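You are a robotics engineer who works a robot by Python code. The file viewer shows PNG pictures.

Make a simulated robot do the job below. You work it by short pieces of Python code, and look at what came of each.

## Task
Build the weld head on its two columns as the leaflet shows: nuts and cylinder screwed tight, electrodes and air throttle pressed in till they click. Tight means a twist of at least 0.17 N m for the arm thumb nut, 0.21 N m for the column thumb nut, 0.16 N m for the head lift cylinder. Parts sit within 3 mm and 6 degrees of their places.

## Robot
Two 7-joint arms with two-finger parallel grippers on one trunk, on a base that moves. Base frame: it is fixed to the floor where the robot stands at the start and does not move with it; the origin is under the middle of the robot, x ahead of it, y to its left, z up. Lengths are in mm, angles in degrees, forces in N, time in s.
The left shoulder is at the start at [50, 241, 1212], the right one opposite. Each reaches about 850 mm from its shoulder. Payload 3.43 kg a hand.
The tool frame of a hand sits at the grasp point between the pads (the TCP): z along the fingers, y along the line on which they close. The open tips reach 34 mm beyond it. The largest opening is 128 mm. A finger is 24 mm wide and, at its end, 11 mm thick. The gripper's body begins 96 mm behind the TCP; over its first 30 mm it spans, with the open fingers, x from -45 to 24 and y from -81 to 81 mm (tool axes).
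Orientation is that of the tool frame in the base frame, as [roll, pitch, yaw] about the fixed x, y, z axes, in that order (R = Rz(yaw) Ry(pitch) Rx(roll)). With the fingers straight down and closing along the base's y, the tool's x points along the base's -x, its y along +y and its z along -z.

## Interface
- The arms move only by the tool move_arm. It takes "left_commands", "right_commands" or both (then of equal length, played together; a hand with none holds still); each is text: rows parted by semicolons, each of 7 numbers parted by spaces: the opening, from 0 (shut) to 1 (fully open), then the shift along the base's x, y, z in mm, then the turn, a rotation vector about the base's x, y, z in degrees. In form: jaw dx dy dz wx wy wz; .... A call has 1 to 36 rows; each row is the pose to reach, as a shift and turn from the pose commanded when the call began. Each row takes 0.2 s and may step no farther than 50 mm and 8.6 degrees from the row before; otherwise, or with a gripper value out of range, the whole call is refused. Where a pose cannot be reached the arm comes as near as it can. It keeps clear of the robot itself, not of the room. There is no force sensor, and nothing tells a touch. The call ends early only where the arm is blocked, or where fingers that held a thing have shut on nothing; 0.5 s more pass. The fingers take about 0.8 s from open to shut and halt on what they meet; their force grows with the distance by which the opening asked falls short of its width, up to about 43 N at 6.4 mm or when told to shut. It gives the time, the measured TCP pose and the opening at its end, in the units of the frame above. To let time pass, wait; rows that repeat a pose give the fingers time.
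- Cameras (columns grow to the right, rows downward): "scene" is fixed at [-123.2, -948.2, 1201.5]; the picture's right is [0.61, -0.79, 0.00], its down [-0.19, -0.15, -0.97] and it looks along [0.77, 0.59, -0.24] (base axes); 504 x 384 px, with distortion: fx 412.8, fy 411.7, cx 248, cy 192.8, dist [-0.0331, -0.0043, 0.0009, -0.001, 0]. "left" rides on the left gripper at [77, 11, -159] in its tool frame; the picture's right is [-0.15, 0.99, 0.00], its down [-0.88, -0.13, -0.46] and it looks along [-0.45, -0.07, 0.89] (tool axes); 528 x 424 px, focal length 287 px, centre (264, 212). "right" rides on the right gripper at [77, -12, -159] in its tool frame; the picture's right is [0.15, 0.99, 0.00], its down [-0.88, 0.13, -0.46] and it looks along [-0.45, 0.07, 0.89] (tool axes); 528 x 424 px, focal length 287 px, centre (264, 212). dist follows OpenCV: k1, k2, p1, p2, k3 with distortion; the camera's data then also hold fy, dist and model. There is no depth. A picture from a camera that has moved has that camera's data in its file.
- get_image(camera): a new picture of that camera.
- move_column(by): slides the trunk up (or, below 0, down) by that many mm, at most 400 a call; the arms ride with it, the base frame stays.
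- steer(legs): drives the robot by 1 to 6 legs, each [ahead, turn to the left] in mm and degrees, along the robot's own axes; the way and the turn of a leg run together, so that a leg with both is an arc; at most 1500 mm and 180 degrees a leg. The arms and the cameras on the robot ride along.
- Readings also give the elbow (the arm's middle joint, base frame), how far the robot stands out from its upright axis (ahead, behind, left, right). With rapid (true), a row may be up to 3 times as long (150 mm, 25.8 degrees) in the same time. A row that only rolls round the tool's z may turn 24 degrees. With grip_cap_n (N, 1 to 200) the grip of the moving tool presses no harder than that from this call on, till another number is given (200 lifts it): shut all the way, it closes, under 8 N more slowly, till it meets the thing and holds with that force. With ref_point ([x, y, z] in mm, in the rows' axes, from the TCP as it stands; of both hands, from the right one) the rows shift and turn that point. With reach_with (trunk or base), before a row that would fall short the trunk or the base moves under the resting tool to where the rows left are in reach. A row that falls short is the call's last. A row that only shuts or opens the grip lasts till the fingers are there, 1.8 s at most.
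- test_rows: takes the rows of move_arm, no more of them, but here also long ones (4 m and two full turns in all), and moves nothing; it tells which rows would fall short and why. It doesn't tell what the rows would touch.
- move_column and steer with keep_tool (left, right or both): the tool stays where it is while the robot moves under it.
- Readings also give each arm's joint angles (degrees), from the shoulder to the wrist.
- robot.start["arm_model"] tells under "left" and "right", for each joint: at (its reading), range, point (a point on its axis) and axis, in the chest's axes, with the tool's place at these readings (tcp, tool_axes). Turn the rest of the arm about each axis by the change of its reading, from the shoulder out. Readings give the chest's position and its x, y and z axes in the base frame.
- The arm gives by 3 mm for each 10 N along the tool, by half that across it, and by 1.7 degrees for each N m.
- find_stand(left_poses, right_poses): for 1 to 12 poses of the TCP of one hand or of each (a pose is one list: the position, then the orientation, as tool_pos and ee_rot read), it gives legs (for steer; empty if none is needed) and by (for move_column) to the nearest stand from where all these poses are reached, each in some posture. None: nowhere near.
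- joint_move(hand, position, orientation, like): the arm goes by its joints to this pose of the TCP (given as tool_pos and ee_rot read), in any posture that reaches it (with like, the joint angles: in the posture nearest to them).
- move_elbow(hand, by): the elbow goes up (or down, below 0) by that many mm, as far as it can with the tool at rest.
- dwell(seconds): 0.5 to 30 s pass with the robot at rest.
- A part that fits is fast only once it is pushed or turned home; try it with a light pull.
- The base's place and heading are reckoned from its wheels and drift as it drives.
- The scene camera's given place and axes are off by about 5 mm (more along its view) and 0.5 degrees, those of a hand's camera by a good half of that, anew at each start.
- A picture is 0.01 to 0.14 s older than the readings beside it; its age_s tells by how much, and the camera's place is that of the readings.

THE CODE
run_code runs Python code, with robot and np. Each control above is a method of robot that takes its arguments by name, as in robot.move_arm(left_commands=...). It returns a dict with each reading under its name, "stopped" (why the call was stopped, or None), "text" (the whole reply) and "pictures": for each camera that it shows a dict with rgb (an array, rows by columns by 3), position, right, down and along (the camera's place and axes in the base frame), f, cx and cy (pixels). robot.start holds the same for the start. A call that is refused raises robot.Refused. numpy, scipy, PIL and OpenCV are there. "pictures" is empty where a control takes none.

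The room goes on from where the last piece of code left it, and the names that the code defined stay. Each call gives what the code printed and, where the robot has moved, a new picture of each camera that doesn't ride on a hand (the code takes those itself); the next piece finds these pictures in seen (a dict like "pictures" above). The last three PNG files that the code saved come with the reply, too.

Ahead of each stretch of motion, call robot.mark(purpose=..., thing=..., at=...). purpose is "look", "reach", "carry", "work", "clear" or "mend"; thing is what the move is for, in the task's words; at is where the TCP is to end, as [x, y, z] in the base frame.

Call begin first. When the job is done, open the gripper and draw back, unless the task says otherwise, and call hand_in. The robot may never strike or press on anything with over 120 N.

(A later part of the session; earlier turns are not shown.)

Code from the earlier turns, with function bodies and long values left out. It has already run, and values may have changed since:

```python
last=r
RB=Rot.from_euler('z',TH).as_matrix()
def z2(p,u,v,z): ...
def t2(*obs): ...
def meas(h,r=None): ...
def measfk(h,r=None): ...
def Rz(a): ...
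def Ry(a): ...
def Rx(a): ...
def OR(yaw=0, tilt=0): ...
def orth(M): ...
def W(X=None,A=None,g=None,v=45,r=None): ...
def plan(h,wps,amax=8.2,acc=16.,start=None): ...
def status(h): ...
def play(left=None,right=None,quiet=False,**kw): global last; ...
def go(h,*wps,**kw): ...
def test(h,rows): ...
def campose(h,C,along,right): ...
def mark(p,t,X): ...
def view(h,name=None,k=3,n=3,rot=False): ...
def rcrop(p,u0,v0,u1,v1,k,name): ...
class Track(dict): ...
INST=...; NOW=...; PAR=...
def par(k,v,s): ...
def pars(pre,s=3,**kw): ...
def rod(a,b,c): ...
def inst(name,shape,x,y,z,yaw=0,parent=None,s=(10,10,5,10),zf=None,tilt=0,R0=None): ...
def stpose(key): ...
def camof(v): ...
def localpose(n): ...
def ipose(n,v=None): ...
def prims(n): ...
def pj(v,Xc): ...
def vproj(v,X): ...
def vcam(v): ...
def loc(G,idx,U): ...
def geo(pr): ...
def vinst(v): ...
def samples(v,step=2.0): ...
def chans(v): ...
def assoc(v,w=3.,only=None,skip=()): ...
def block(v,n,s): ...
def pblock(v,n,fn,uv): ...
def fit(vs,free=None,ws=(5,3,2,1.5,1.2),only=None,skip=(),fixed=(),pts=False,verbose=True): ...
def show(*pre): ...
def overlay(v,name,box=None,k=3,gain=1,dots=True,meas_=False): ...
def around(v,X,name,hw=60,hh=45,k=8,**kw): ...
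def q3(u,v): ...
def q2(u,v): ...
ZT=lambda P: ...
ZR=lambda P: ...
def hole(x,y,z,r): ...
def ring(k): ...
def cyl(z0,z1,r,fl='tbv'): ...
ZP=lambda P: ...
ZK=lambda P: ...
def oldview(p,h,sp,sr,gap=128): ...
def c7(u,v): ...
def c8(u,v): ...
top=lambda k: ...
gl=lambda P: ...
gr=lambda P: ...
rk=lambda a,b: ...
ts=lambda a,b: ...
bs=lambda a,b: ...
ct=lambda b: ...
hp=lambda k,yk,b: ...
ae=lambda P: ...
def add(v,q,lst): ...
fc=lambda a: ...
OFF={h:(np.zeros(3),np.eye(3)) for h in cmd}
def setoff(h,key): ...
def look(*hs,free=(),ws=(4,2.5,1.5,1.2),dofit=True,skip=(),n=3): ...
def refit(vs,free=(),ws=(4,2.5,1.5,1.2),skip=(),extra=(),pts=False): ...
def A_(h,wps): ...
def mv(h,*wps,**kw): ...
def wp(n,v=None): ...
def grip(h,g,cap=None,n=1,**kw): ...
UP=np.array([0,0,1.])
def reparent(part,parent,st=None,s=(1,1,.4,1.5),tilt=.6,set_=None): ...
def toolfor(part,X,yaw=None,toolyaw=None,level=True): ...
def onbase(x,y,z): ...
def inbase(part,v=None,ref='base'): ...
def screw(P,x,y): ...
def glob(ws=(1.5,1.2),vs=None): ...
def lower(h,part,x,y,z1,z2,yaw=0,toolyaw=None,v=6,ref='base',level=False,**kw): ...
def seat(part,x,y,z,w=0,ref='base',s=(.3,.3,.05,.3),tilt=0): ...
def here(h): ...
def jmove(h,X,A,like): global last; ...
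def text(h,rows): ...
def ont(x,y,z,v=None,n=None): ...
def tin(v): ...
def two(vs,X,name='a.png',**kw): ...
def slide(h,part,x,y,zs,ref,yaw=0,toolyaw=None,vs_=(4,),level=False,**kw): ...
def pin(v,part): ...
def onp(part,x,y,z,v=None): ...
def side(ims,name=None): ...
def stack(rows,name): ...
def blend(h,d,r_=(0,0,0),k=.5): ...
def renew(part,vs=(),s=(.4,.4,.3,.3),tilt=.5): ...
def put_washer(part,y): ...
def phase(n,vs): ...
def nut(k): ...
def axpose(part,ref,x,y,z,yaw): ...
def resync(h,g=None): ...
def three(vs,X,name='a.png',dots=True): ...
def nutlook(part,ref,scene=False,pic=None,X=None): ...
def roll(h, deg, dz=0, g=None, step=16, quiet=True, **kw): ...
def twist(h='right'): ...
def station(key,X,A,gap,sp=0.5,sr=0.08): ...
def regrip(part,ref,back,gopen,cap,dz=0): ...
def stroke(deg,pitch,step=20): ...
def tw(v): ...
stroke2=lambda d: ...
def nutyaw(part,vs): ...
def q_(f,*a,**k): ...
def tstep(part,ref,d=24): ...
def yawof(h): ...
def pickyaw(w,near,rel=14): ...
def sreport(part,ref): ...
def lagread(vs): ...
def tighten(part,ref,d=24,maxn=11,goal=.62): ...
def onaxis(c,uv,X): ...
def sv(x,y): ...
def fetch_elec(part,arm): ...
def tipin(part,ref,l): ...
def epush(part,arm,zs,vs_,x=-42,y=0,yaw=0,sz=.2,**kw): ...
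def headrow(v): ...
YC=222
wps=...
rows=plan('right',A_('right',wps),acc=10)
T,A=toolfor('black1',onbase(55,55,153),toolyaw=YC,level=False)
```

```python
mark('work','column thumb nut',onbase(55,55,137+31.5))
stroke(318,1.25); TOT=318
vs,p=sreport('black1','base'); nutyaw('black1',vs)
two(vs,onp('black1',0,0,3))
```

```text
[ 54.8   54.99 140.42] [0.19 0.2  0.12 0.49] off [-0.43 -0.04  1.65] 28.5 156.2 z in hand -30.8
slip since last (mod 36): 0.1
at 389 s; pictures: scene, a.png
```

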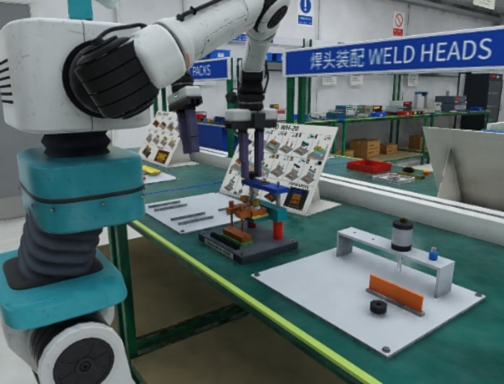

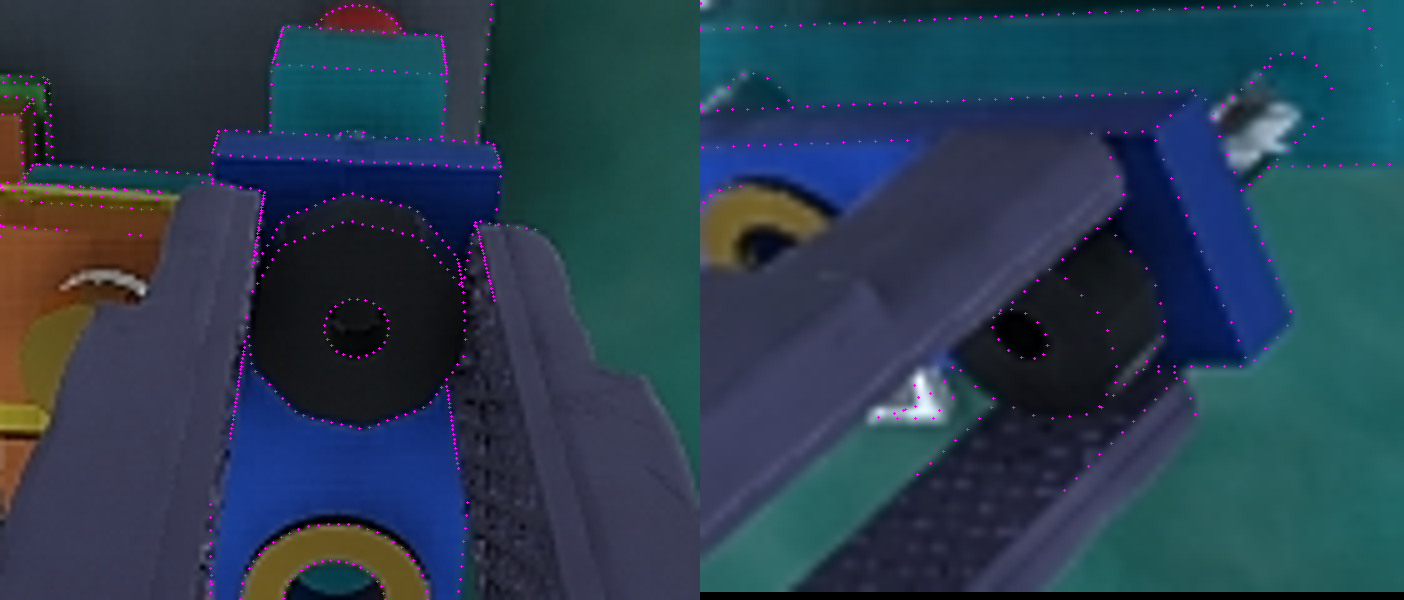

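```python
q_(regrip,'black1','base',324,38,15,dz=-2.2); print(q_(inbase,'black1'),PAR[NOW['black1']+'.z'],last['right_joint angles'][6],last['right_finger_gap'])
stroke(324,1.2); TOT+=324
vs,p=sreport('black1','base'); nutyaw('black1',vs)
two(vs,onp('black1',0,0,3))
```

```text
[ 54.79  55.05 140.59] -31.03365910041131 -157.5 27.3
[ 54.82  55.22 139.54] [-0.01  0.01 -0.06 -0.01] off [-0.45  0.76 -0.24] 27.3 157.1 z in hand -31.0
slip since last (mod 36): 0.8
at 400 s; pictures: scene, a.png
```

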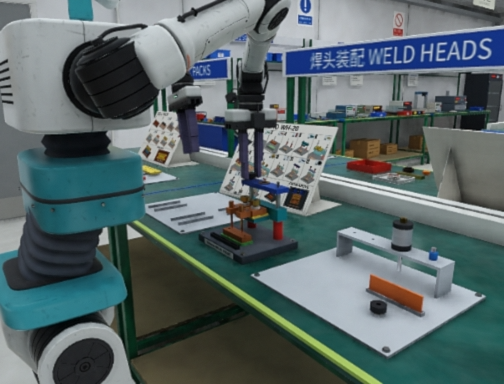

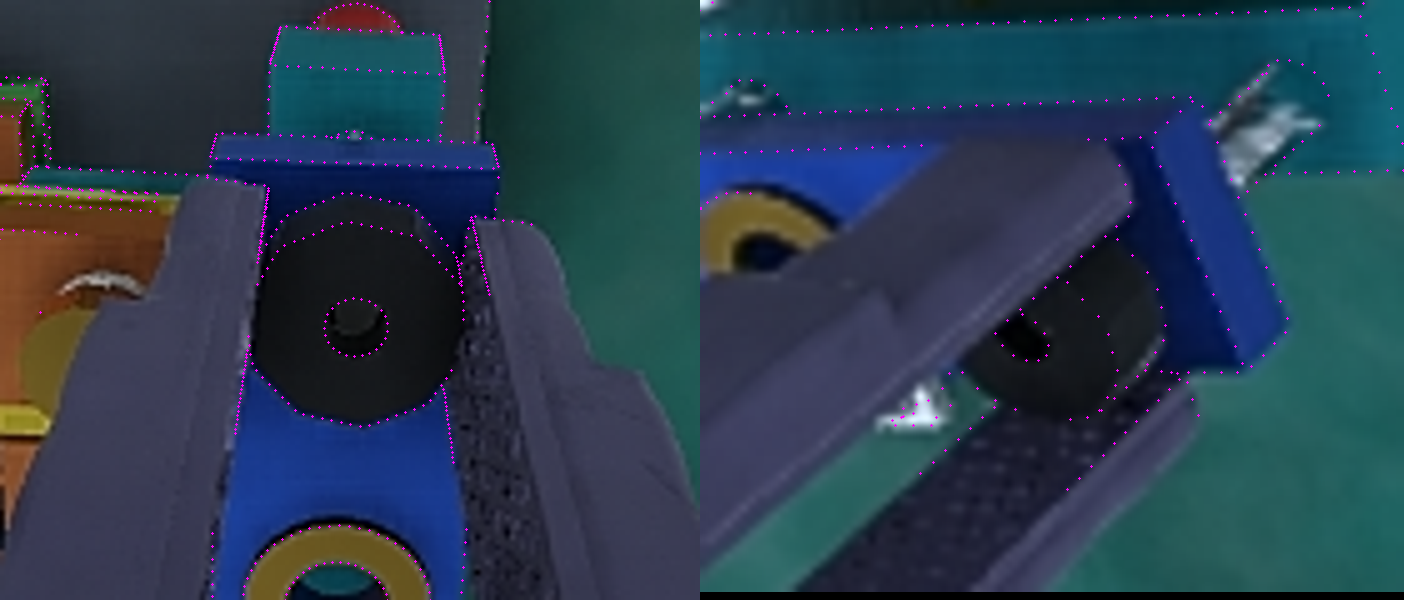

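```python
q_(regrip,'black1','base',324,38,15,dz=-.3); print(q_(inbase,'black1'),PAR[NOW['black1']+'.z'],last['right_joint angles'][6],last['right_finger_gap'])
stroke(324,1.2); TOT+=324
vs,p=sreport('black1','base'); nutyaw('black1',vs)
two(vs,onp('black1',0,0,3))
```

```text
[ 54.83  55.04 139.28] -31.30247252776471 -157.5 28.4
[ 54.75  55.09 138.32] [0.09 0.07 0.03 0.33] off [-0.42 -0.18 -0.47] 27.9 157.2 z in hand -31.2
slip since last (mod 36): 2.9
at 410 s; pictures: scene, a.png
```

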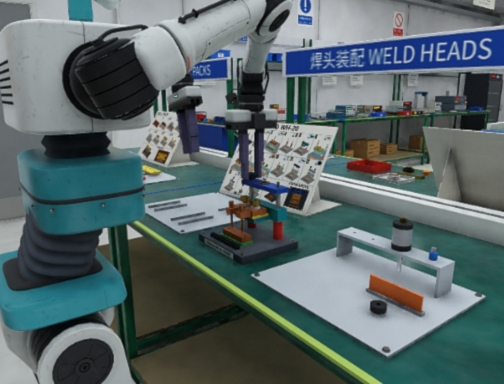

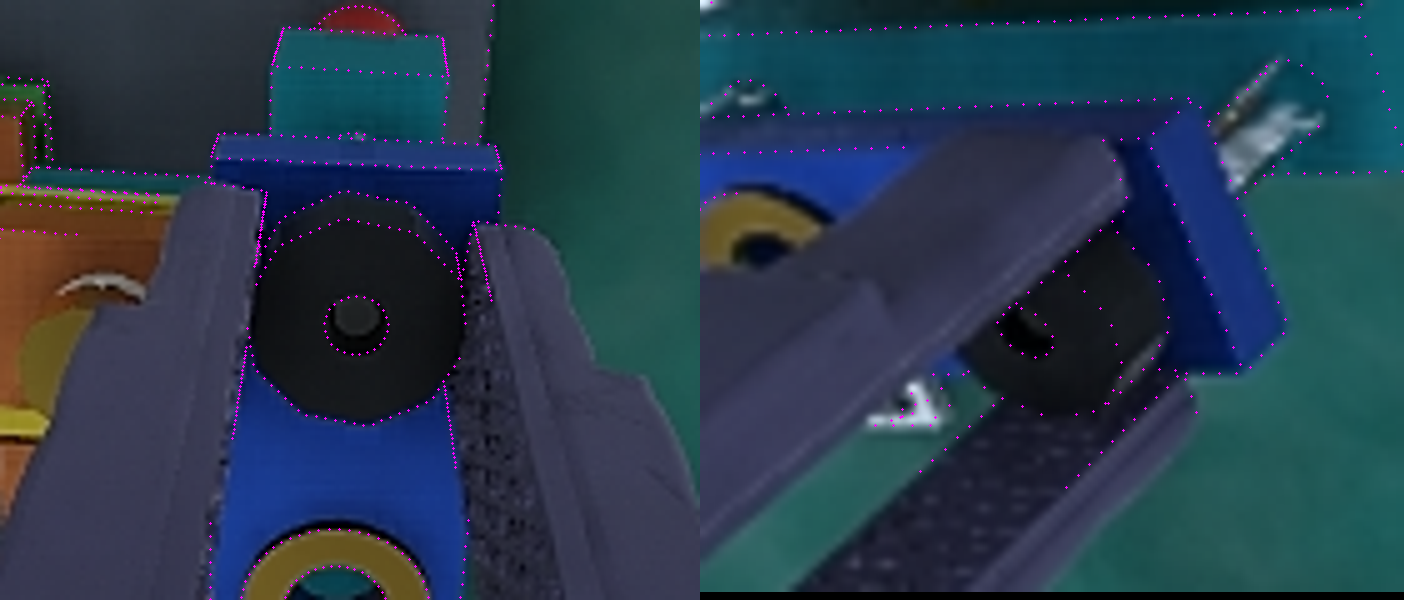

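```python
q_(regrip,'black1','base',324,38,30,dz=-.2); print(q_(inbase,'black1'),PAR[NOW['black1']+'.z'],last['right_joint angles'][6],last['right_finger_gap'])
stroke(234,1.2); TOT+=234
vs,p=sreport('black1','base'); sl=nutyaw('black1',vs)
if lagread(vs)<.3 and abs(sl)<6:
    stroke(90,1.2); TOT+=90
    vs,p=sreport('black1','base'); sl=nutyaw('black1',vs)
print(TOT)
two(vs,onp('black1',0,0,3))
```

```text
[ 54.75  55.11 138.28] -31.37520292273637 -157.4 28.8
[ 54.85  55.03 137.43] [0.09 0.17 0.05 0.13] off [-1.19 -0.47 -0.58] 28.5 73.1 z in hand -31.4
slip since last (mod 36): -0.5
[ 54.76  55.18 137.26] [-0.41 -0.32 -0.31  0.25] off [-0.55  0.12 -0.41] 28.5 158.6 z in hand -31.4
slip since last (mod 36): 0.6
1290
at 422 s; pictures: scene, a.png
```

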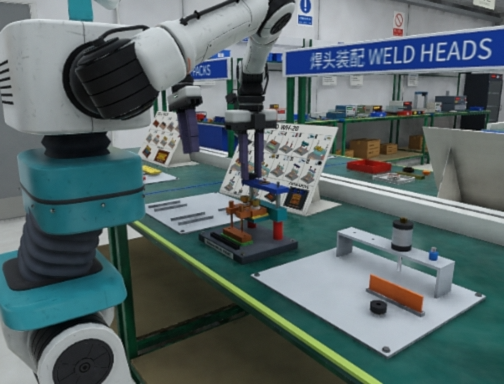

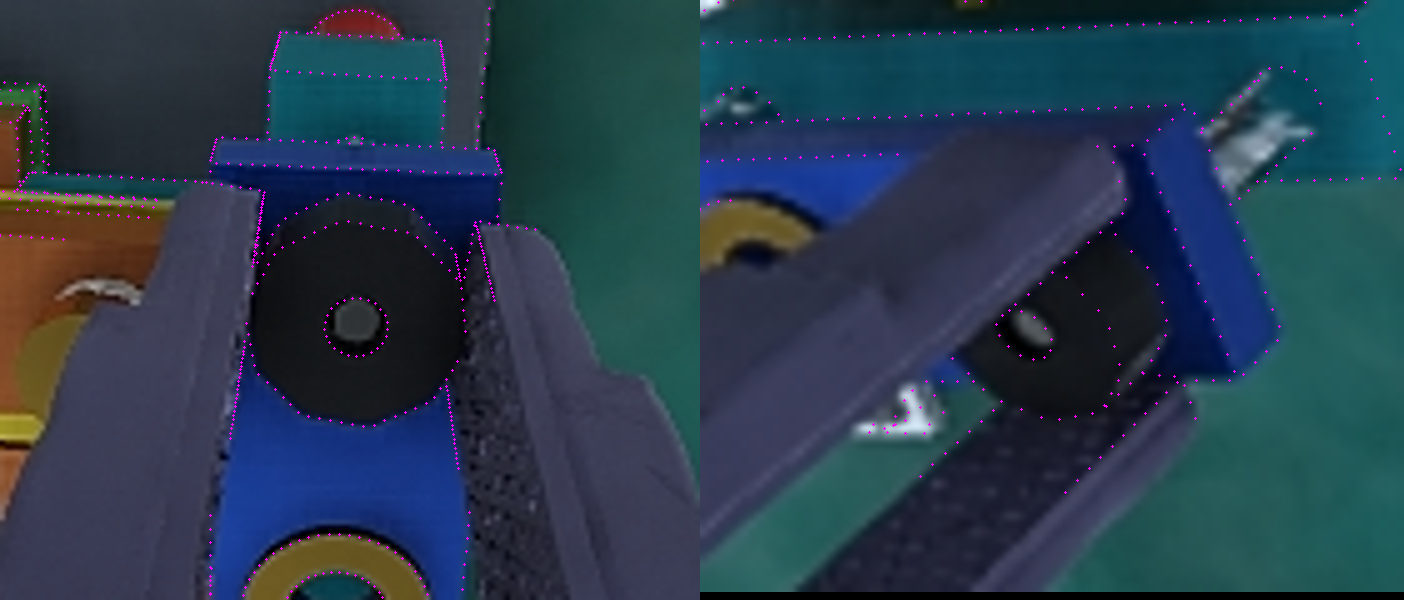

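```python
q_(regrip,'black1','base',252,38,33,dz=0); print(q_(inbase,'black1'),PAR[NOW['black1']+'.z'],last['right_joint angles'][6],last['right_finger_gap'])
def finish(part,ref,big=48):
    global TOT
    ns=0; d=big
    while last['right_joint angles'][6]+d<168:
        sl,vs=tstep(part,ref,d); TOT+=d
        if sl>4 or lagread(vs)>.45: d=24
        ns+=sl>10
        if (lagread(vs)>.62 and ns>=1) or ns>=2: return True,vs
    return False,vs
ok,vs=finish('black1','base'); print(ok,TOT)
two(vs,onp('black1',0,0,3))
```

```text
[ 54.74  55.14 137.23] -31.23933545112977 -85.9 27.2
[ 54.83  55.06 136.98] [-0.11 -0.03 -0.01  0.29] 27.2 -38.7 slip since last (mod 36): -0.1
[ 54.75  55.05 136.88] [-0.31 -0.33 -0.39  0.36] 27.2 9.0 slip since last (mod 36): -1.6
[ 54.81  54.9  136.72] [-0.01 -0.04 -0.04  0.35] 27.2 55.6 slip since last (mod 36): -0.1
[ 54.83  54.89 136.57] [1.49 1.39 1.27 1.68] 27.2 100.4 slip since last (mod 36): 0.8
[ 54.8   55.12 136.7 ] [0.59 0.61 0.65 0.81] 28.9 124.2 slip since last (mod 36): 20.0
[ 54.62  55.23 136.85] [1.09 1.13 1.12 1.67] 27.0 146.2 slip since last (mod 36): 23.2
True 1530
at 436 s; pictures: scene, a.png
```

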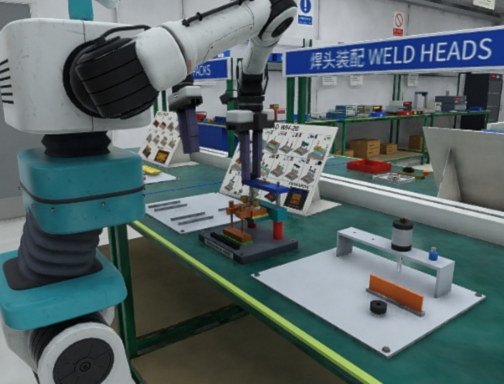

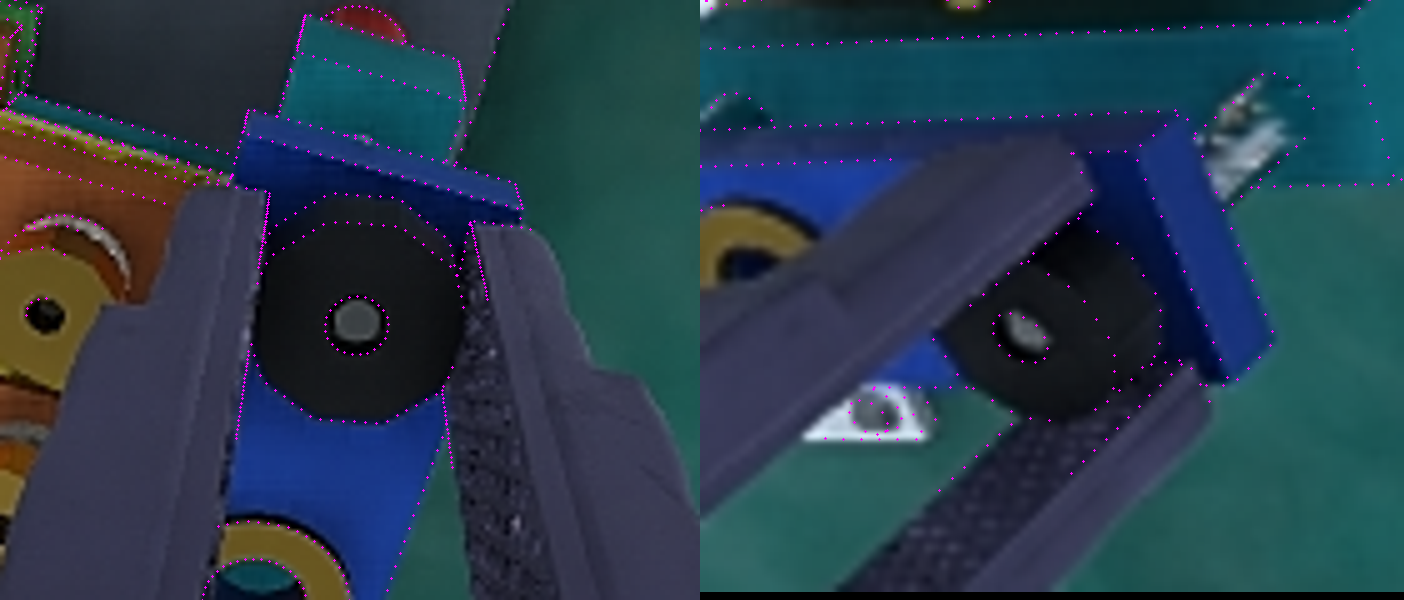

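```python
pb,wb=wp(NOW['black2']); yw=pickyaw(wb,166); print(yw,yawof('right'))
mark('clear','column thumb nut',here('right')+UP*30)
grip('right',40,quiet=True)
n=reparent('black1','base',s=(.3,.3,.3,3),tilt=0)
vs=look('right','left',free=[n+'.',NOW['blue']+'.']); inbase('black1'); inbase('blue')
y0=yawof('right'); X0=here('right'); Hh=pb+UP*(31.5+32)
wps=[W(X0+UP*32,v=20,r=12),W([770,-270,1044],OR(y0+(yw-y0)*.35),r=40),W([738,-420,975],OR(y0+(yw-y0)*.68),g=44),W(Hh,OR(yw))]
rows=plan('right',A_('right',wps)); test('right',rows)
```

```text
165.74446234893603 -83.78935826700003
black1@160 [ 54.62  55.23 136.85] 120.19
view 305 right
view 306 left
fit 305:1004/0.21 306:1127/0.17
right actual [ 776.95  -89.14 1008.29] off [ 0.05  0.1  -0.56] [-0.05  0.02 -0.05] vs prior [ 0.83  0.25 -0.29] [-0.09 -0.05 -0.02]
left actual [ 704.36  110.33 1059.4 ] off [-0.21  0.06 -0.82] [-0.07 -0.15 -0.07] vs prior [0.43 0.28 0.11] [-0.02 -0.01 -0.05]
black1@160. x=54.82(0.09) y=55.12(0.12) z=136.72(0.15) w=120.87(0.85)
blue@134. x=54.73(0.09) y=-0.58(0.12) z=119.81(0.14) w=0.46(0.07) rx=0.01(0.10) ry=-0.07(0.24)
black1 in base [ 54.82  55.12 136.72] yaw 120.87 lean [0. 0.]
blue in base [ 54.73  -0.58 119.81] yaw 0.46 lean [-0.07 -0.01]
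right 35 every row is in reach
at 437 s; pictures: scene
```

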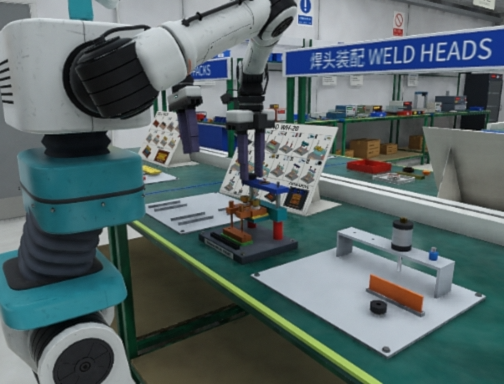

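```python
mark('reach','column thumb nut',pb+UP*31.5)
play(right=rows)
n=renew('black2',s=(1,1,.1,4),tilt=0)
vs=look('right','scene',free=[n+'.']); print(wp(n)); VN2=vs
overlay(vs[0],'a.png',k=2.5 if False else 2,gain=1.1)
```

```text
right cmd [ 706.31 -558.96  894.41] err [-0.92  0.18  1.19] fk [-0.31  0.46  0.84] rot [ 0.07 -0.32 -0.09] gap 42.9 q [ 104.   77. -123.  103.   89.  -70. -140.] chest [ 299.32 -125.68 1219.9 ]
view 307 right
fit 307:393/0.25 308:560/0.14
right actual [ 706.24 -558.97  894.76] off [-0.07 -0.01  0.35] [ 0.19 -0.21 -0.09] vs prior [ 0.73 -0.21 -0.63] [0.04 0.05 0.04]
black2@161. x=706.23(0.07) y=-558.65(0.08) z=-0.01(0.08) w=-0.41(0.74)
(array([ 706.23, -558.65,  830.34]), np.float64(-0.4113430323866542))
at 445 s; pictures: scene, a.png
```

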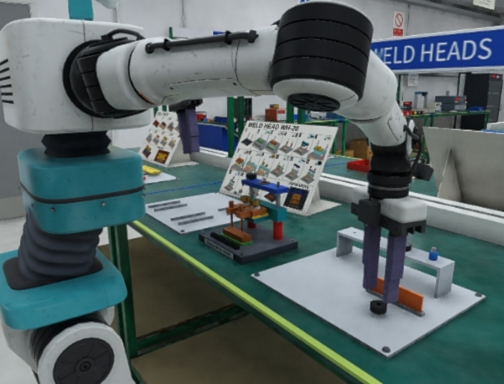

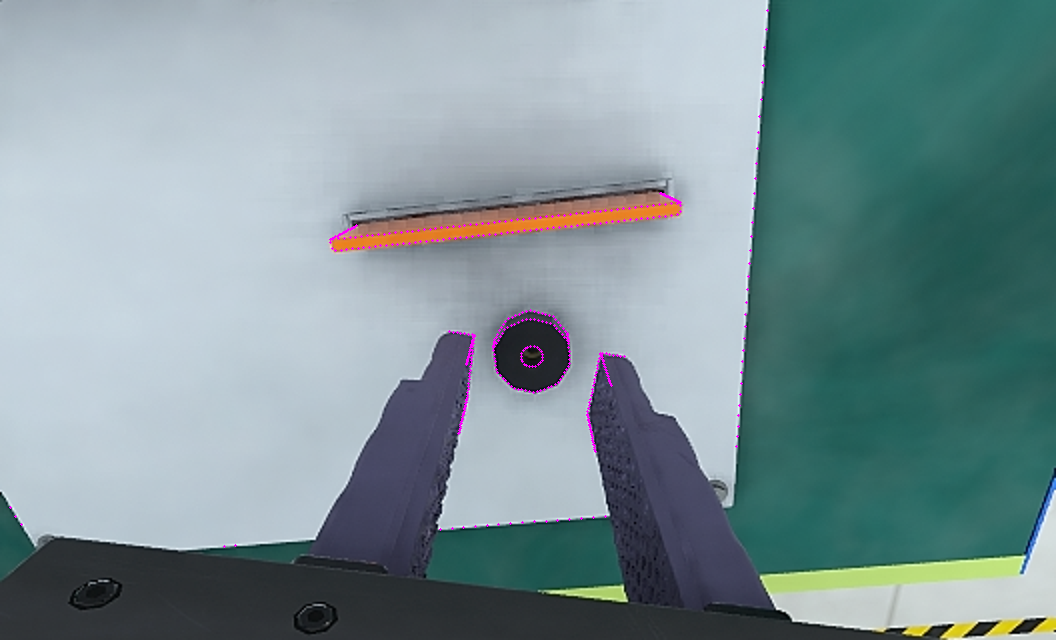

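```python
pb,wb=wp(NOW['black2']); yw=pickyaw(wb,166)
mv('right',W(pb+UP*45,OR(yw),v=20,r=4),W(pb+UP*31.7,v=10))
grip('right',0,cap=15)
n=renew('black2',s=(1,1,.2,10),tilt=1)
v=look('right',free=[n+'.']); VN3=v
n=reparent('black2','right',s=(1,.5,.5,10),tilt=2)
mark('carry','column thumb nut',onbase(55,-55,137+31.5+4))
mv('right',W(here('right')+UP*8,v=6))
v=look('right',free=[n+'.']); nutyaw('black2',[v]); VN4=v
around(v,onp('black2',0,0,5),'a.png',80,60,5,gain=1.3)
```

```text
right cmd [ 706.3  -558.64  861.69] err [0.15 0.5  0.31] fk [-0.54 -0.93  0.83] rot [-0.1  -0.14 -0.18] gap 42.9 q [  99.   74. -124.  100.   88.  -65. -139.] chest [ 299.35 -125.77 1219.9 ]
right cmd [ 706.3  -558.64  861.69] err [0.06 0.47 0.31] fk [-0.53 -0.96  0.87] rot [-0.1  -0.14 -0.18] gap 28.6 q [  99.   74. -124.  100.   88.  -65. -140.] chest [ 299.35 -125.77 1219.9 ]
view 309 right
fit 309:405/0.27
right actual [ 705.93 -559.05  862.05] off [-0.37 -0.41  0.36] [-0.05 -0.1  -0.1 ] vs prior [ 0.43  0.2  -0.35] [ 0.01  0.02 -0.01]
black2@162. x=706.07(0.12) y=-559.26(0.11) z=0.07(0.18) w=-0.59(0.70) rx=-0.73(0.52) ry=0.53(0.39)
black2@163 [ -0.22   0.02 -31.63] -166.17
right cmd [ 706.3  -558.64  869.69] err [ 0.23 -0.1   0.51] fk [-0.63 -0.31  0.58] rot [-0.1  -0.14 -0.18] gap 28.6 q [ 100.   75. -123.  101.   88.  -67. -140.] chest [ 299.35 -125.77 1219.9 ]
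view 310 right
fit 310:404/0.22
right actual [ 706.   -559.03  869.44] off [-0.29 -0.39 -0.25] [-0.06 -0.07 -0.13] vs prior [ 0.64 -0.2  -0.68] [ 0.    0.03 -0.01]
black2@163. x=-0.29(0.15) y=-0.00(0.10) z=-31.46(0.31) w=-166.03(0.68) rx=0.43(0.60) ry=-0.25(0.41)
slip since last (mod 36): 0.1
at 448 s; pictures: scene, a.png
```

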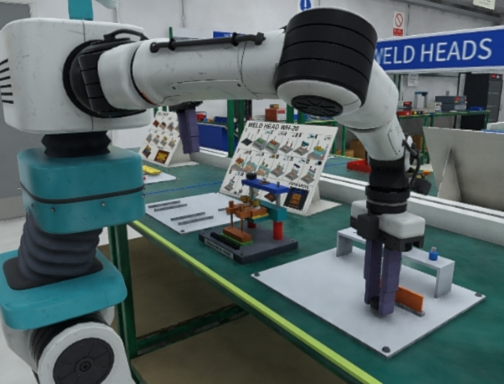

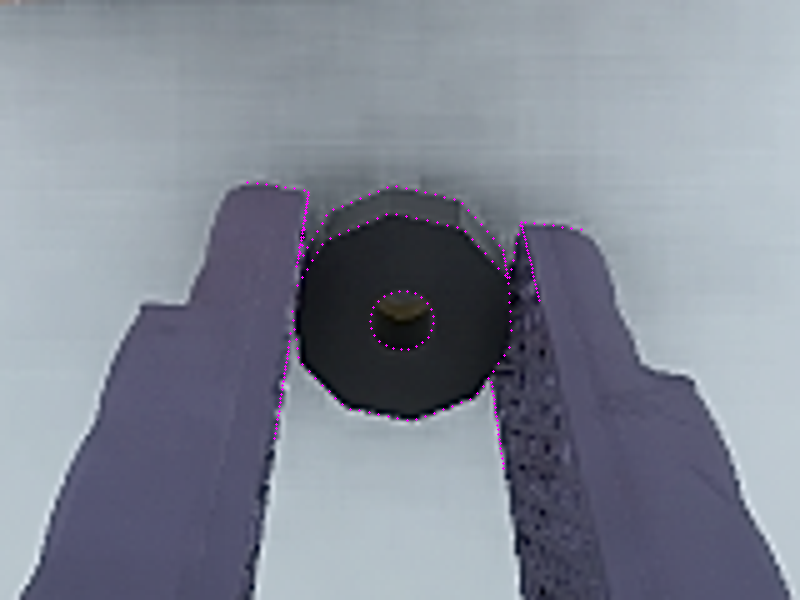

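```python
YC=205
T,A=toolfor('black2',onbase(55,-55,157),toolyaw=YC,level=False); print(T)
wps=[W([707,-550,930],OR(168),v=28,r=35),W([765,-295,1040],OR(194),v=28,r=40),W([T[0],T[1]-18,1040],A,v=28,r=12),W(T,A,v=12)]
rows=plan('right',A_('right',wps),acc=10); test('right',rows)
play(right=rows)
vs,p=nutlook('black2','base',scene=True,pic='a.png')
```

```text
[ 776.34 -199.95 1028.24]
right 20 every row is in reach
right cmd [ 776.63 -199.56 1028.48] err [ 0.59 -1.07 -0.38] fk [ 0.99  0.48 -0.25] rot [ 0.31  0.1  -0.03] gap 27.9 q [ 106.   22. -103.   90.  105.  -83. -140.] chest [ 300.41 -125.14 1218.6 ]
view 311 right
view 312 left
fit 311:1425/0.20 312:1276/0.17 313:652/0.14
right actual [ 776.89 -200.06 1027.9 ] off [ 0.26 -0.5  -0.58] [ 0.26  0.12 -0.07] vs prior [ 0.09 -0.23 -0.39] [ 0.    0.03 -0.02]
left actual [ 704.44  110.23 1059.52] off [-0.13 -0.04 -0.7 ] [-0.06 -0.15 -0.08] vs prior [ 0.08 -0.08  0.4 ] [ 0.01 -0.02 -0.04]
black2@164. x=-0.32(0.12) y=-0.03(0.10) z=-31.50(0.19) w=-162.09(0.82) rx=0.47(0.73) ry=0.62(0.79)
black2 in base [ 55.46 -54.91 156.63] yaw 42.91 lean [-0.57 -0.15]
TCP in ref [ 55.29 -55.24 188.13] cmd [ 55.03 -54.74 188.71]
at 453 s; pictures: scene, a.png
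```

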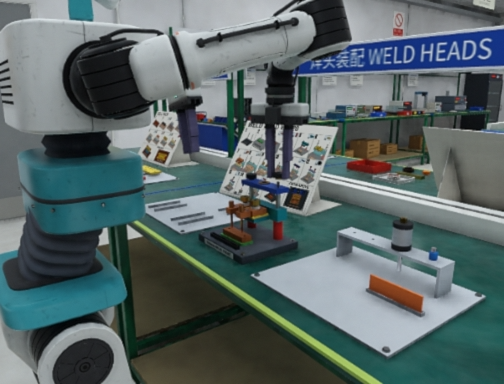

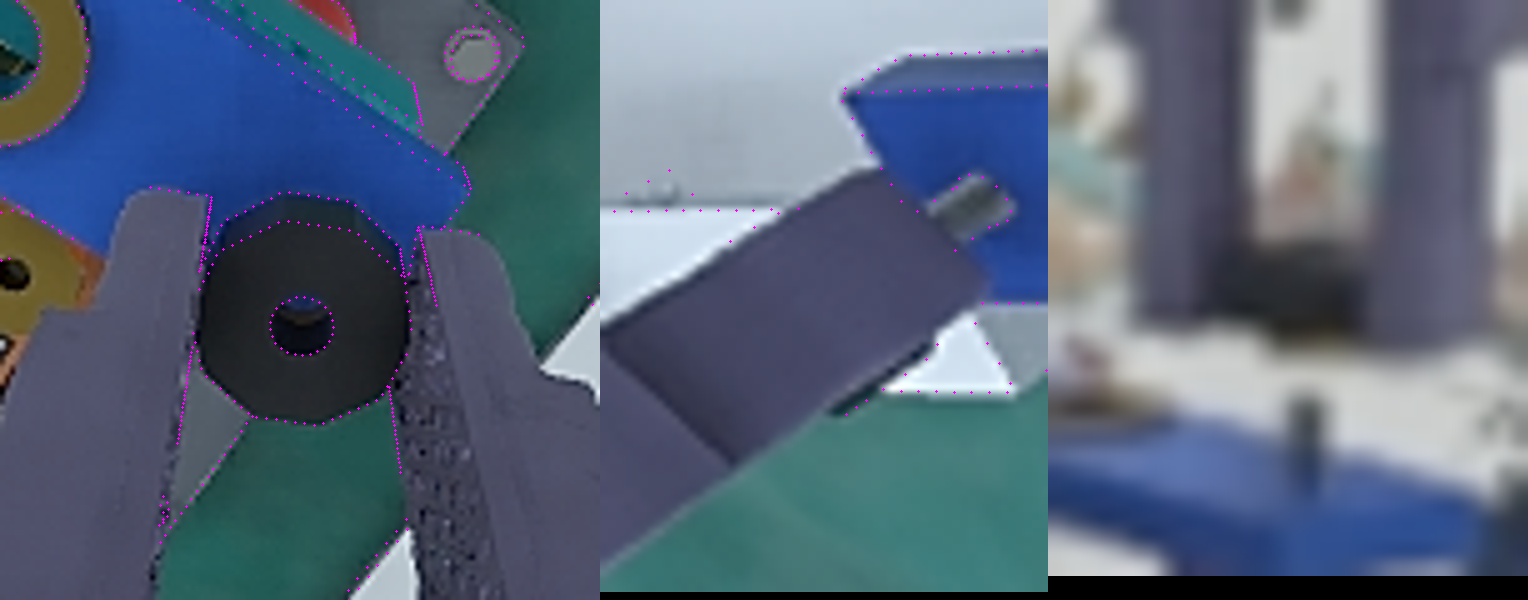

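```python
blend('right',(0,-.3,0),k=.4)
T,A=toolfor('black2',onbase(54.9,-55,152.5),toolyaw=YC,level=False)
FREE=OFF['right']
mv('right',W(T,A,v=4,r=1),W(T-UP*12.5,v=3))
vs,p=nutlook('black2','base',scene=True,pic='a.png')
```

```text
right cmd [ 776.07 -199.56 1011.63] err [-0.03 -1.64  1.87] fk [-1.1  -0.34  0.93] rot [ 0.15 -0.15 -0.04] gap 27.6 q [ 105.   22. -105.   91.  104.  -81. -139.] chest [ 298.74 -126.17 1218.9 ]
view 314 right
view 315 left
fit 314:1441/0.20 315:1263/0.17 316:648/0.14
right actual [ 776.1  -199.92 1013.05] off [ 0.03 -0.36  1.42] [ 0.16 -0.14 -0.02] vs prior [1.16 0.54 0.25] [ 0.03  0.01 -0.01]
left actual [ 704.24  110.18 1059.99] off [-0.33 -0.09 -0.23] [-0.06 -0.19 -0.09] vs prior [0.68 0.27 1.24] [-0.03 -0.03 -0.06]
black2@165. x=-0.22(0.13) y=-0.00(0.15) z=-31.70(0.21) w=-161.64(0.98) rx=0.69(1.01) ry=0.52(0.87)
black2 in base [ 54.82 -54.99 141.57] yaw 43.33 lean [-0.98  0.41]
TCP in ref [ 54.5  -55.09 173.27] cmd [ 54.47 -54.74 171.85]
at 454 s; pictures: scene, a.png
```

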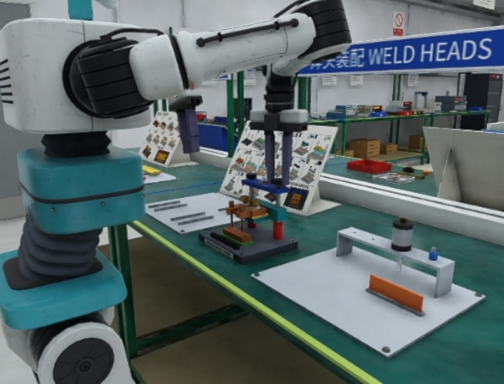

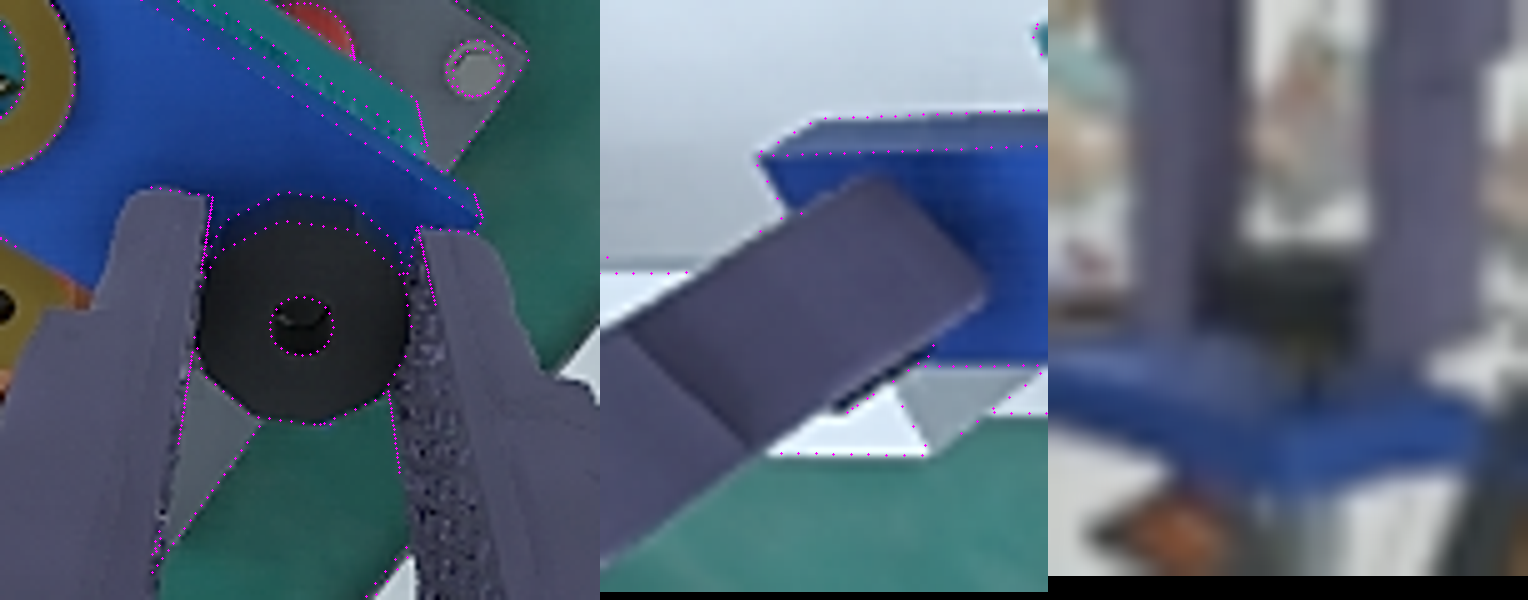

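```python
mark('work','column thumb nut',onbase(55,-55,137+31.5))
stroke(306,1.2); TOT=306
vs,p=sreport('black2','base'); nutyaw('black2',vs)
assert p[2]<141.0
for i in range(3):
    z0=p[2]
    q_(regrip,'black2','base',324,38,15,dz=-1.7 if i==0 else 0); print(q_(inbase,'black2'),PAR[NOW['black2']+'.z'],last['right_joint angles'][6],last['right_finger_gap'])
    stroke(324,1.2); TOT+=324
    vs,p=sreport('black2','base'); sl=nutyaw('black2',vs)
    if z0-p[2]<.6: break
print(TOT)
two(vs,onp('black2',0,0,3))
```

```text
[ 54.81 -55.09 140.4 ] [-0.44 -0.39 -0.39  0.11] off [ 0.42 -0.35  1.17] 27.4 159.1 z in hand -31.6
slip since last (mod 36): 2.9
[ 54.81 -55.01 140.53] -31.964504491892068 -155.8 28.8
[ 54.86 -54.96 139.38] [-0.04  0.02 -0.07  0.14] off [ 0.42 -0.39 -0.13] 28.7 159.0 z in hand -31.9
slip since last (mod 36): 1.2
[ 54.86 -54.93 139.59] -32.03610259437328 -156.1 29.2
[ 54.91 -54.94 138.39] [-0.14 -0.16 -0.1  -0.16] off [ 0.39 -0.38  0.01] 29.2 159.6 z in hand -32.0
slip since last (mod 36): -0.4
[ 54.94 -54.87 138.6 ] -31.887859473168334 -156.1 29.3
[ 54.84 -55.05 137.14] [-0.04  0.13  0.04  0.25] off [ 0.35 -0.55 -0.06] 29.2 159.7 z in hand -32.1
slip since last (mod 36): -0.4
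1278
at 488 s; pictures: scene, a.png
```

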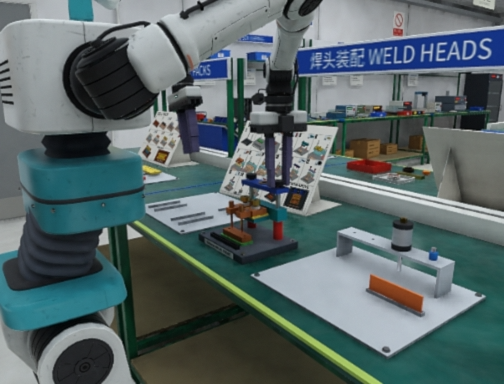

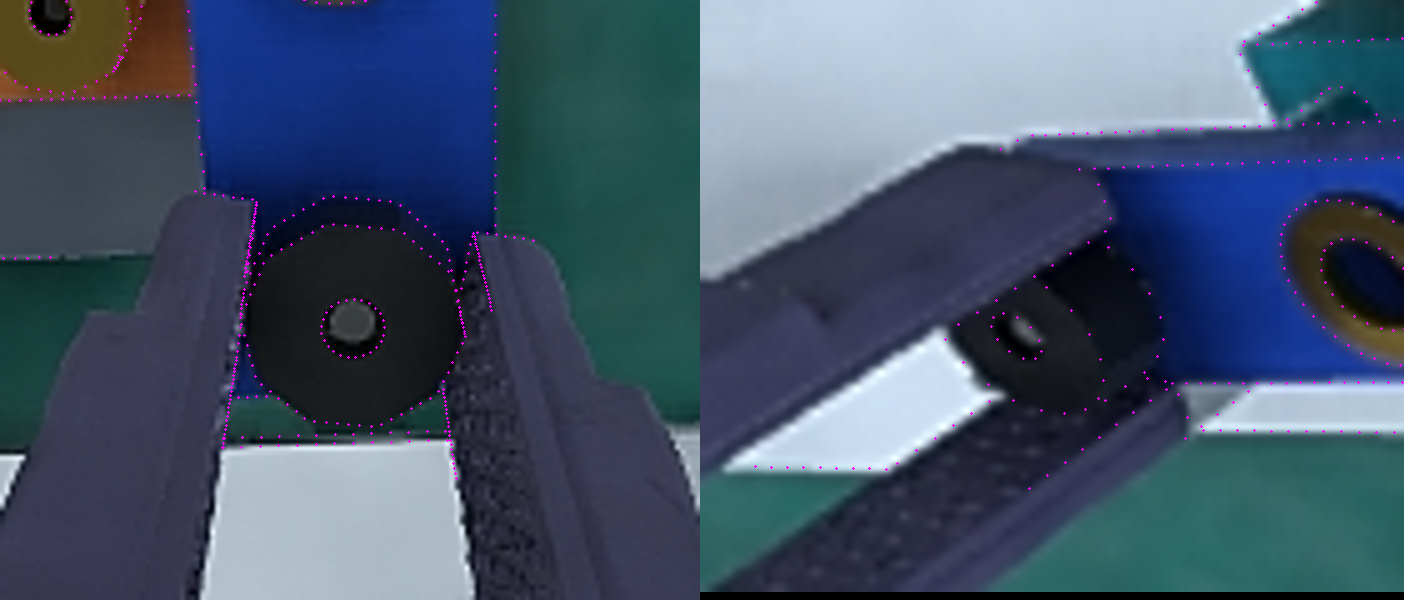

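```python
q_(regrip,'black2','base',296,38,33,dz=0); print(q_(inbase,'black2'),PAR[NOW['black2']+'.z'],last['right_joint angles'][6],last['right_finger_gap'])
stroke(200,1.2); TOT+=200
vs,p=sreport('black2','base'); sl=nutyaw('black2',vs)
if not (sl>10 and lagread(vs)>.62): ok,vs=finish('black2','base',24); print(ok,TOT)
two(vs,onp('black2',0,0,3))
```

```text
[ 54.89 -54.92 137.5 ] -31.638946125082455 -128.2 28.0
[ 54.64 -54.84 137.11] [0.66 0.72 0.55 0.91] off [-0.8  -0.03 -0.06] 27.2 68.5 z in hand -31.5
slip since last (mod 36): 9.1
[ 55.03 -54.92 136.57] [0.86 0.83 0.8  0.91] 27.9 91.2 slip since last (mod 36): 9.4
[ 55.06 -54.94 136.54] [0.46 0.54 0.46 0.55] 28.3 114.4 slip since last (mod 36): 23.6
[ 54.95 -55.   136.5 ] [0.86 0.9  0.82 1.09] 28.3 137.2 slip since last (mod 36): 24.7
True 1550
at 501 s; pictures: scene, a.png
```

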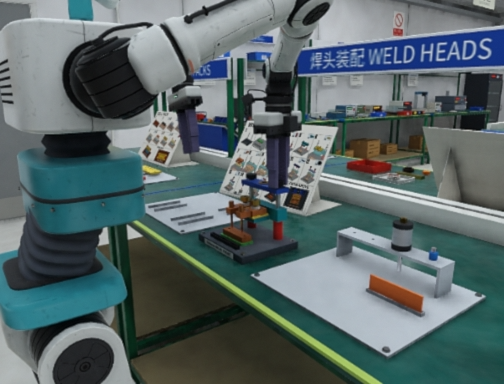

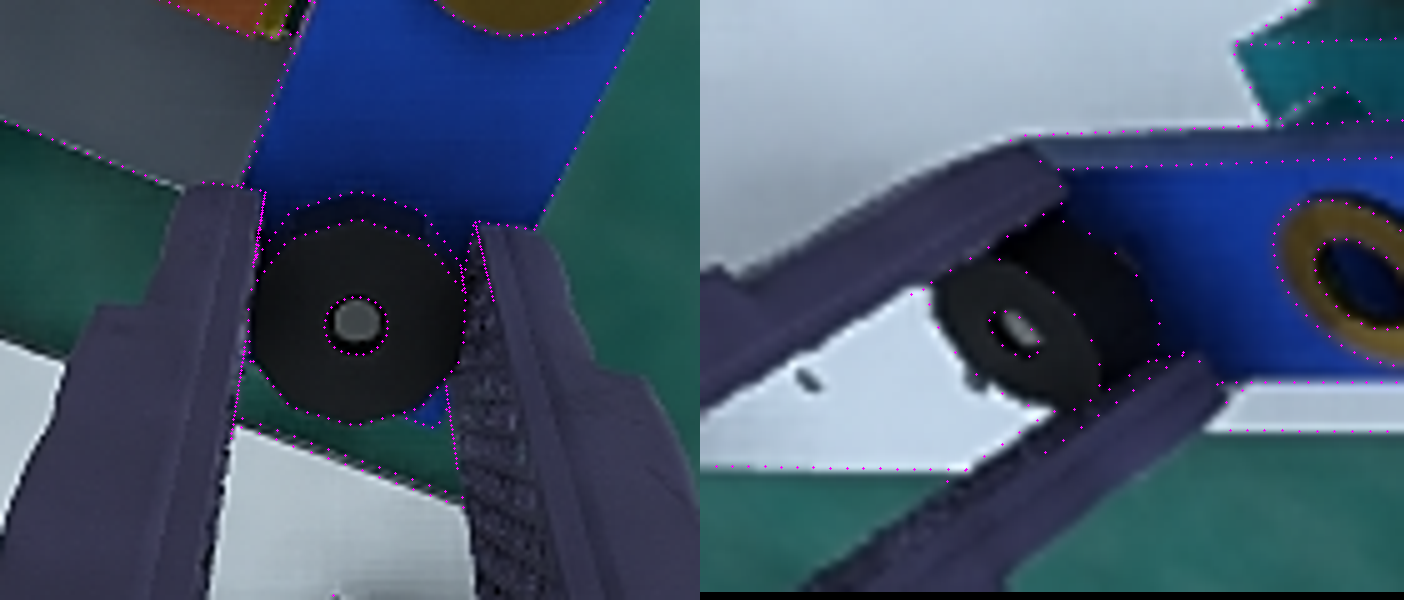

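```python
mark('clear','column thumb nut',here('right')+UP*30)
grip('right',40,quiet=True)
n=reparent('black2','base',s=(.3,.3,.3,3),tilt=0)
vs=look('right','left',free=[n+'.',NOW['blue']+'.']); inbase('black2'); inbase('blue')
pc,_=wp(NOW['cyl']); print(pc,wp(NOW['thr']),wp('rack'))
print({k:round(v,2) for k,v in PAR.items() if any(k.startswith(s) for s in ('cyl','thr','rack','guard','gsl'))})
print(INST['cyl@t'])
print([ (j['range']) for j in robot.start['arm_model']['right']['joints']] if 'joints' in robot.start['arm_model']['right'] else robot.start['arm_model']['right'])
y0=yawof('right'); X0=here('right'); yw=190; Hh=pc+UP*(52+62)
wps=[W(X0+UP*32,v=20,r=12),W([800,-300,1042],OR(y0+(yw-y0)*.35),r=40),W([830,-400,1025],OR(y0+(yw-y0)*.68),g=54),W(Hh,OR(yw))]
rows=plan('right',A_('right',wps)); test('right',rows)
wps2=wps+[W(pc+UP*52,r=0),W(pc+UP*120),W([800,-290,1104],OR(205)),W(onbase(55,0,264),OR(215)),W(onbase(55,0,187))]
test('right',plan('right',A_('right',wps2)))
```

```text
black2@182 [ 54.95 -55.   136.5 ] 4.46
view 341 right
view 342 left
fit 341:1052/0.22 342:1274/0.17
right actual [ 776.32 -199.31 1007.95] off [ 0.24  0.25 -0.45] [-0.08 -0.01  0.06] vs prior [ 0.49 -0.57  0.08] [-0.04  0.    0.03]
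left actual [ 704.37  110.31 1059.42] off [-0.2   0.04 -0.8 ] [-0.08 -0.14 -0.08] vs prior [ 0.03 -0.65  0.51] [-0.02  0.   -0.05]
black2@182. x=54.88(0.07) y=-54.94(0.10) z=136.52(0.12) w=3.60(0.82)
blue@134. x=54.69(0.08) y=-0.44(0.09) z=119.84(0.13) w=0.50(0.10) rx=0.08(0.11) ry=-0.10(0.24)
black2 in base [ 54.88 -54.94 136.52] yaw 3.60 lean [0. 0.]
blue in base [ 54.69  -0.44 119.84] yaw 0.50 lean [-0.1  -0.08]
[ 856.39 -494.44  887.65] (array([ 857.12, -564.82,  887.65]), np.float64(0.0)) (array([ 856.71, -469.57,  825.27]), np.float64(0.047234716241914596))
{'cyl@t.x': np.float64(856.39), 'cyl@t.y': np.float64(-494.44), 'cyl@t.z': 0.0, 'cyl@t.w': 0.0, 'cyl@t.rx': 0.0, 'cyl@t.ry': 0.0, 'thr@t.x': np.float64(857.12), 'thr@t.y': np.float64(-564.82), 'thr@t.z': 0.0, 'thr@t.w': 0.0, 'thr@t.rx': 0.0, 'thr@t.ry': 0.0, 'guard@t.x': np.float64(756.82), 'guard@t.y': np.float64(-554.66), 'guard@t.z': 0.0, 'guard@t.w': np.float64(-0.01), 'guard@t.rx': 0.0, 'guard@t.ry': 0.0, 'gslot.x': 757.25, 'gslot.y': -554.86, 'gslot.z': 0.0, 'gslot.w': 0.0, 'gslot.rx': 0.0, 'gslot.ry': 0.0, 'rack.x': np.float64(856.71), 'rack.y': np.float64(-469.57), 'rack.z': 0.0, 'rack.w': np.float64(0.05), 'rack.rx': 0.0, 'rack.ry': 0.0}
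{'shape': 'cyl', 'parent': None, 'zf': <function <lambda> at 0x7f8705dd4b80>, 'R0': None}
{'at': [0.64, 112.13, 30.86, 124.2, -53.46, 100.88, -136.15], 'range': [[-66.0, 170.0], [-23.0, 147.0], [-147.0, 147.0], [2.0, 144.0], [-164.0, 164.0], [-115.0, 115.0], [-172.0, 172.0]], 'point': [[50.0, -176.7, 0.0], [50.0, -241.1, 0.0], [49.6, -327.3, 35.0], [65.8, -524.4, 126.5], [143.2, -472.3, 156.3], [287.7, -333.4, 194.9], [287.6, -333.4, 139.9]], 'axis': [[0.0, -1.0, 0.0], [-0.9999, 0.0, -0.0111], [-0.0042, -0.9263, 0.3767], [-0.5218, 0.3234, 0.7894], [0.7079, 0.6805, 0.1891], [-0.6931, 0.7208, 0.0007], [-0.0003, 0.0008, -1.0]], 'slides': [False, False, False, False, False, False, False], 'tcp': [287.6, -333.2, -41.1], 'tool_axes': [[-1.0, -0.0005, 0.0003], [-0.0005, 1.0, 0.0008], [-0.0003, 0.0008, -1.0]]}
right 36 every row is in reach
right 36 every row is in reach
at 502 s; pictures: scene
```

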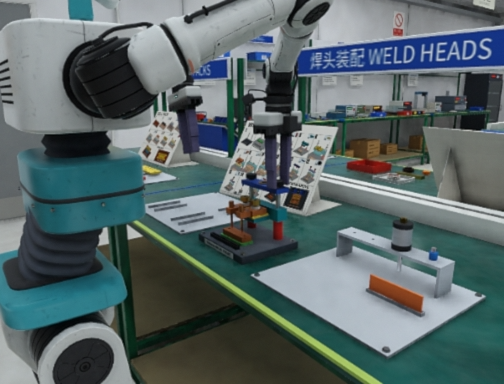

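```python
p=seen['scene']
def ray(px,py):
    d=np.array(p['right'])*(px-p['cx'])/p['f']+np.array(p['down'])*(py-p['cy'])/p['f']+np.array(p['along']); return RB.T@np.array(p['position']),RB.T@d
for px,py in ((437,222),(335,208),(298,215)):
    o,d=ray(px,py); print((px,py),o+d*(822-o[2])/d[2])
for px,py,u in ((424,127,1000),(424,127,1100),(305,122,1000)):
    o,d=ray(px,py); print((px,py),o+d*(u-o[0])/d[0])
vv=q_(look,'scene',dofit=False,n=8)
side([around(vv,pc+UP*5,None,45,45,8,gain=1.3,dots=False),around(vv,pc+UP*5,None,45,45,8,gain=1.3)],'a.png')
```

```text
(437, 222) [1299.92 -313.52  822.  ]
(335, 208) [1165.47  -31.51  822.  ]
(298, 215) [1010.72  -19.58  822.  ]
(424, 127) [1000.   -425.24 1125.05]
(424, 127) [1100.   -363.67 1115.95]
(305, 122) [1000.    -49.03 1113.71]
at 502 s; pictures: a.png
```

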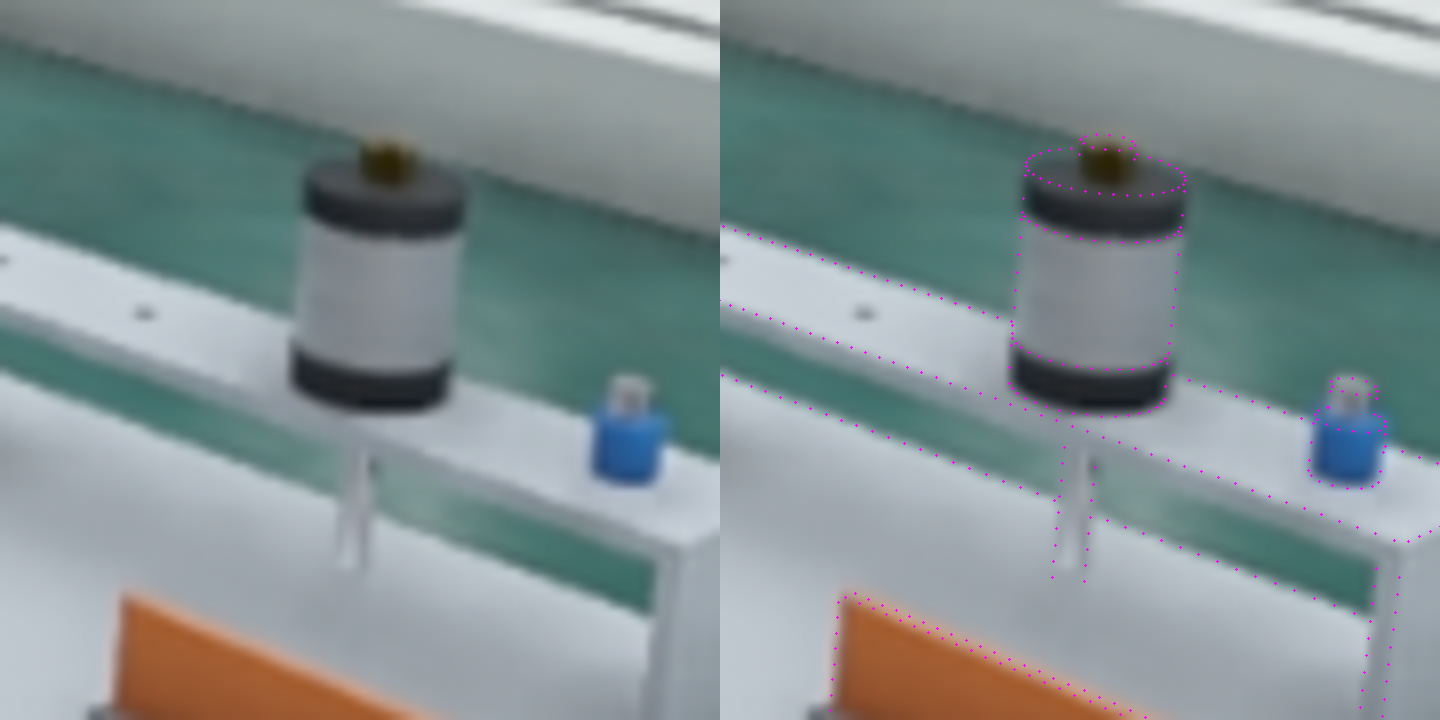

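```python
mark('reach','head lift cylinder',pc+UP*52)
play(right=rows)
n=renew('cyl',s=(1,1,.1,0),tilt=0)
vs=look('right','left','scene',free=[n+'.',NOW['thr']+'.']); print(wp(n)); VC1=vs
side([around(vs[0],pc+UP*50,None,130,90,4,gain=1.1)],'a.png')
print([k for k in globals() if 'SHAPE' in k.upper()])
```

```text
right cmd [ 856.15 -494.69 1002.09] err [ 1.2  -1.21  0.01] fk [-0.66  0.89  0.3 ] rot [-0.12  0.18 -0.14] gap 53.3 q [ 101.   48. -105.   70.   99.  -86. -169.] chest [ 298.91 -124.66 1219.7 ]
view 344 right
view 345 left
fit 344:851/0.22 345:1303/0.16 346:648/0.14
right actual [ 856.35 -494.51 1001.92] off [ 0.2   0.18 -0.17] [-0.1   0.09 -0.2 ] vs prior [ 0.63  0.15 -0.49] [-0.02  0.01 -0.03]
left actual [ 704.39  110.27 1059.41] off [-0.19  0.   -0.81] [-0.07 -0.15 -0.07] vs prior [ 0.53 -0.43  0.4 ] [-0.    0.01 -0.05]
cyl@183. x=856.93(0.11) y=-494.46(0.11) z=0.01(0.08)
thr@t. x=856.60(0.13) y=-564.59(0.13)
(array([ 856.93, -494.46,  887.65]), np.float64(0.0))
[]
at 510 s; pictures: scene, a.png
```

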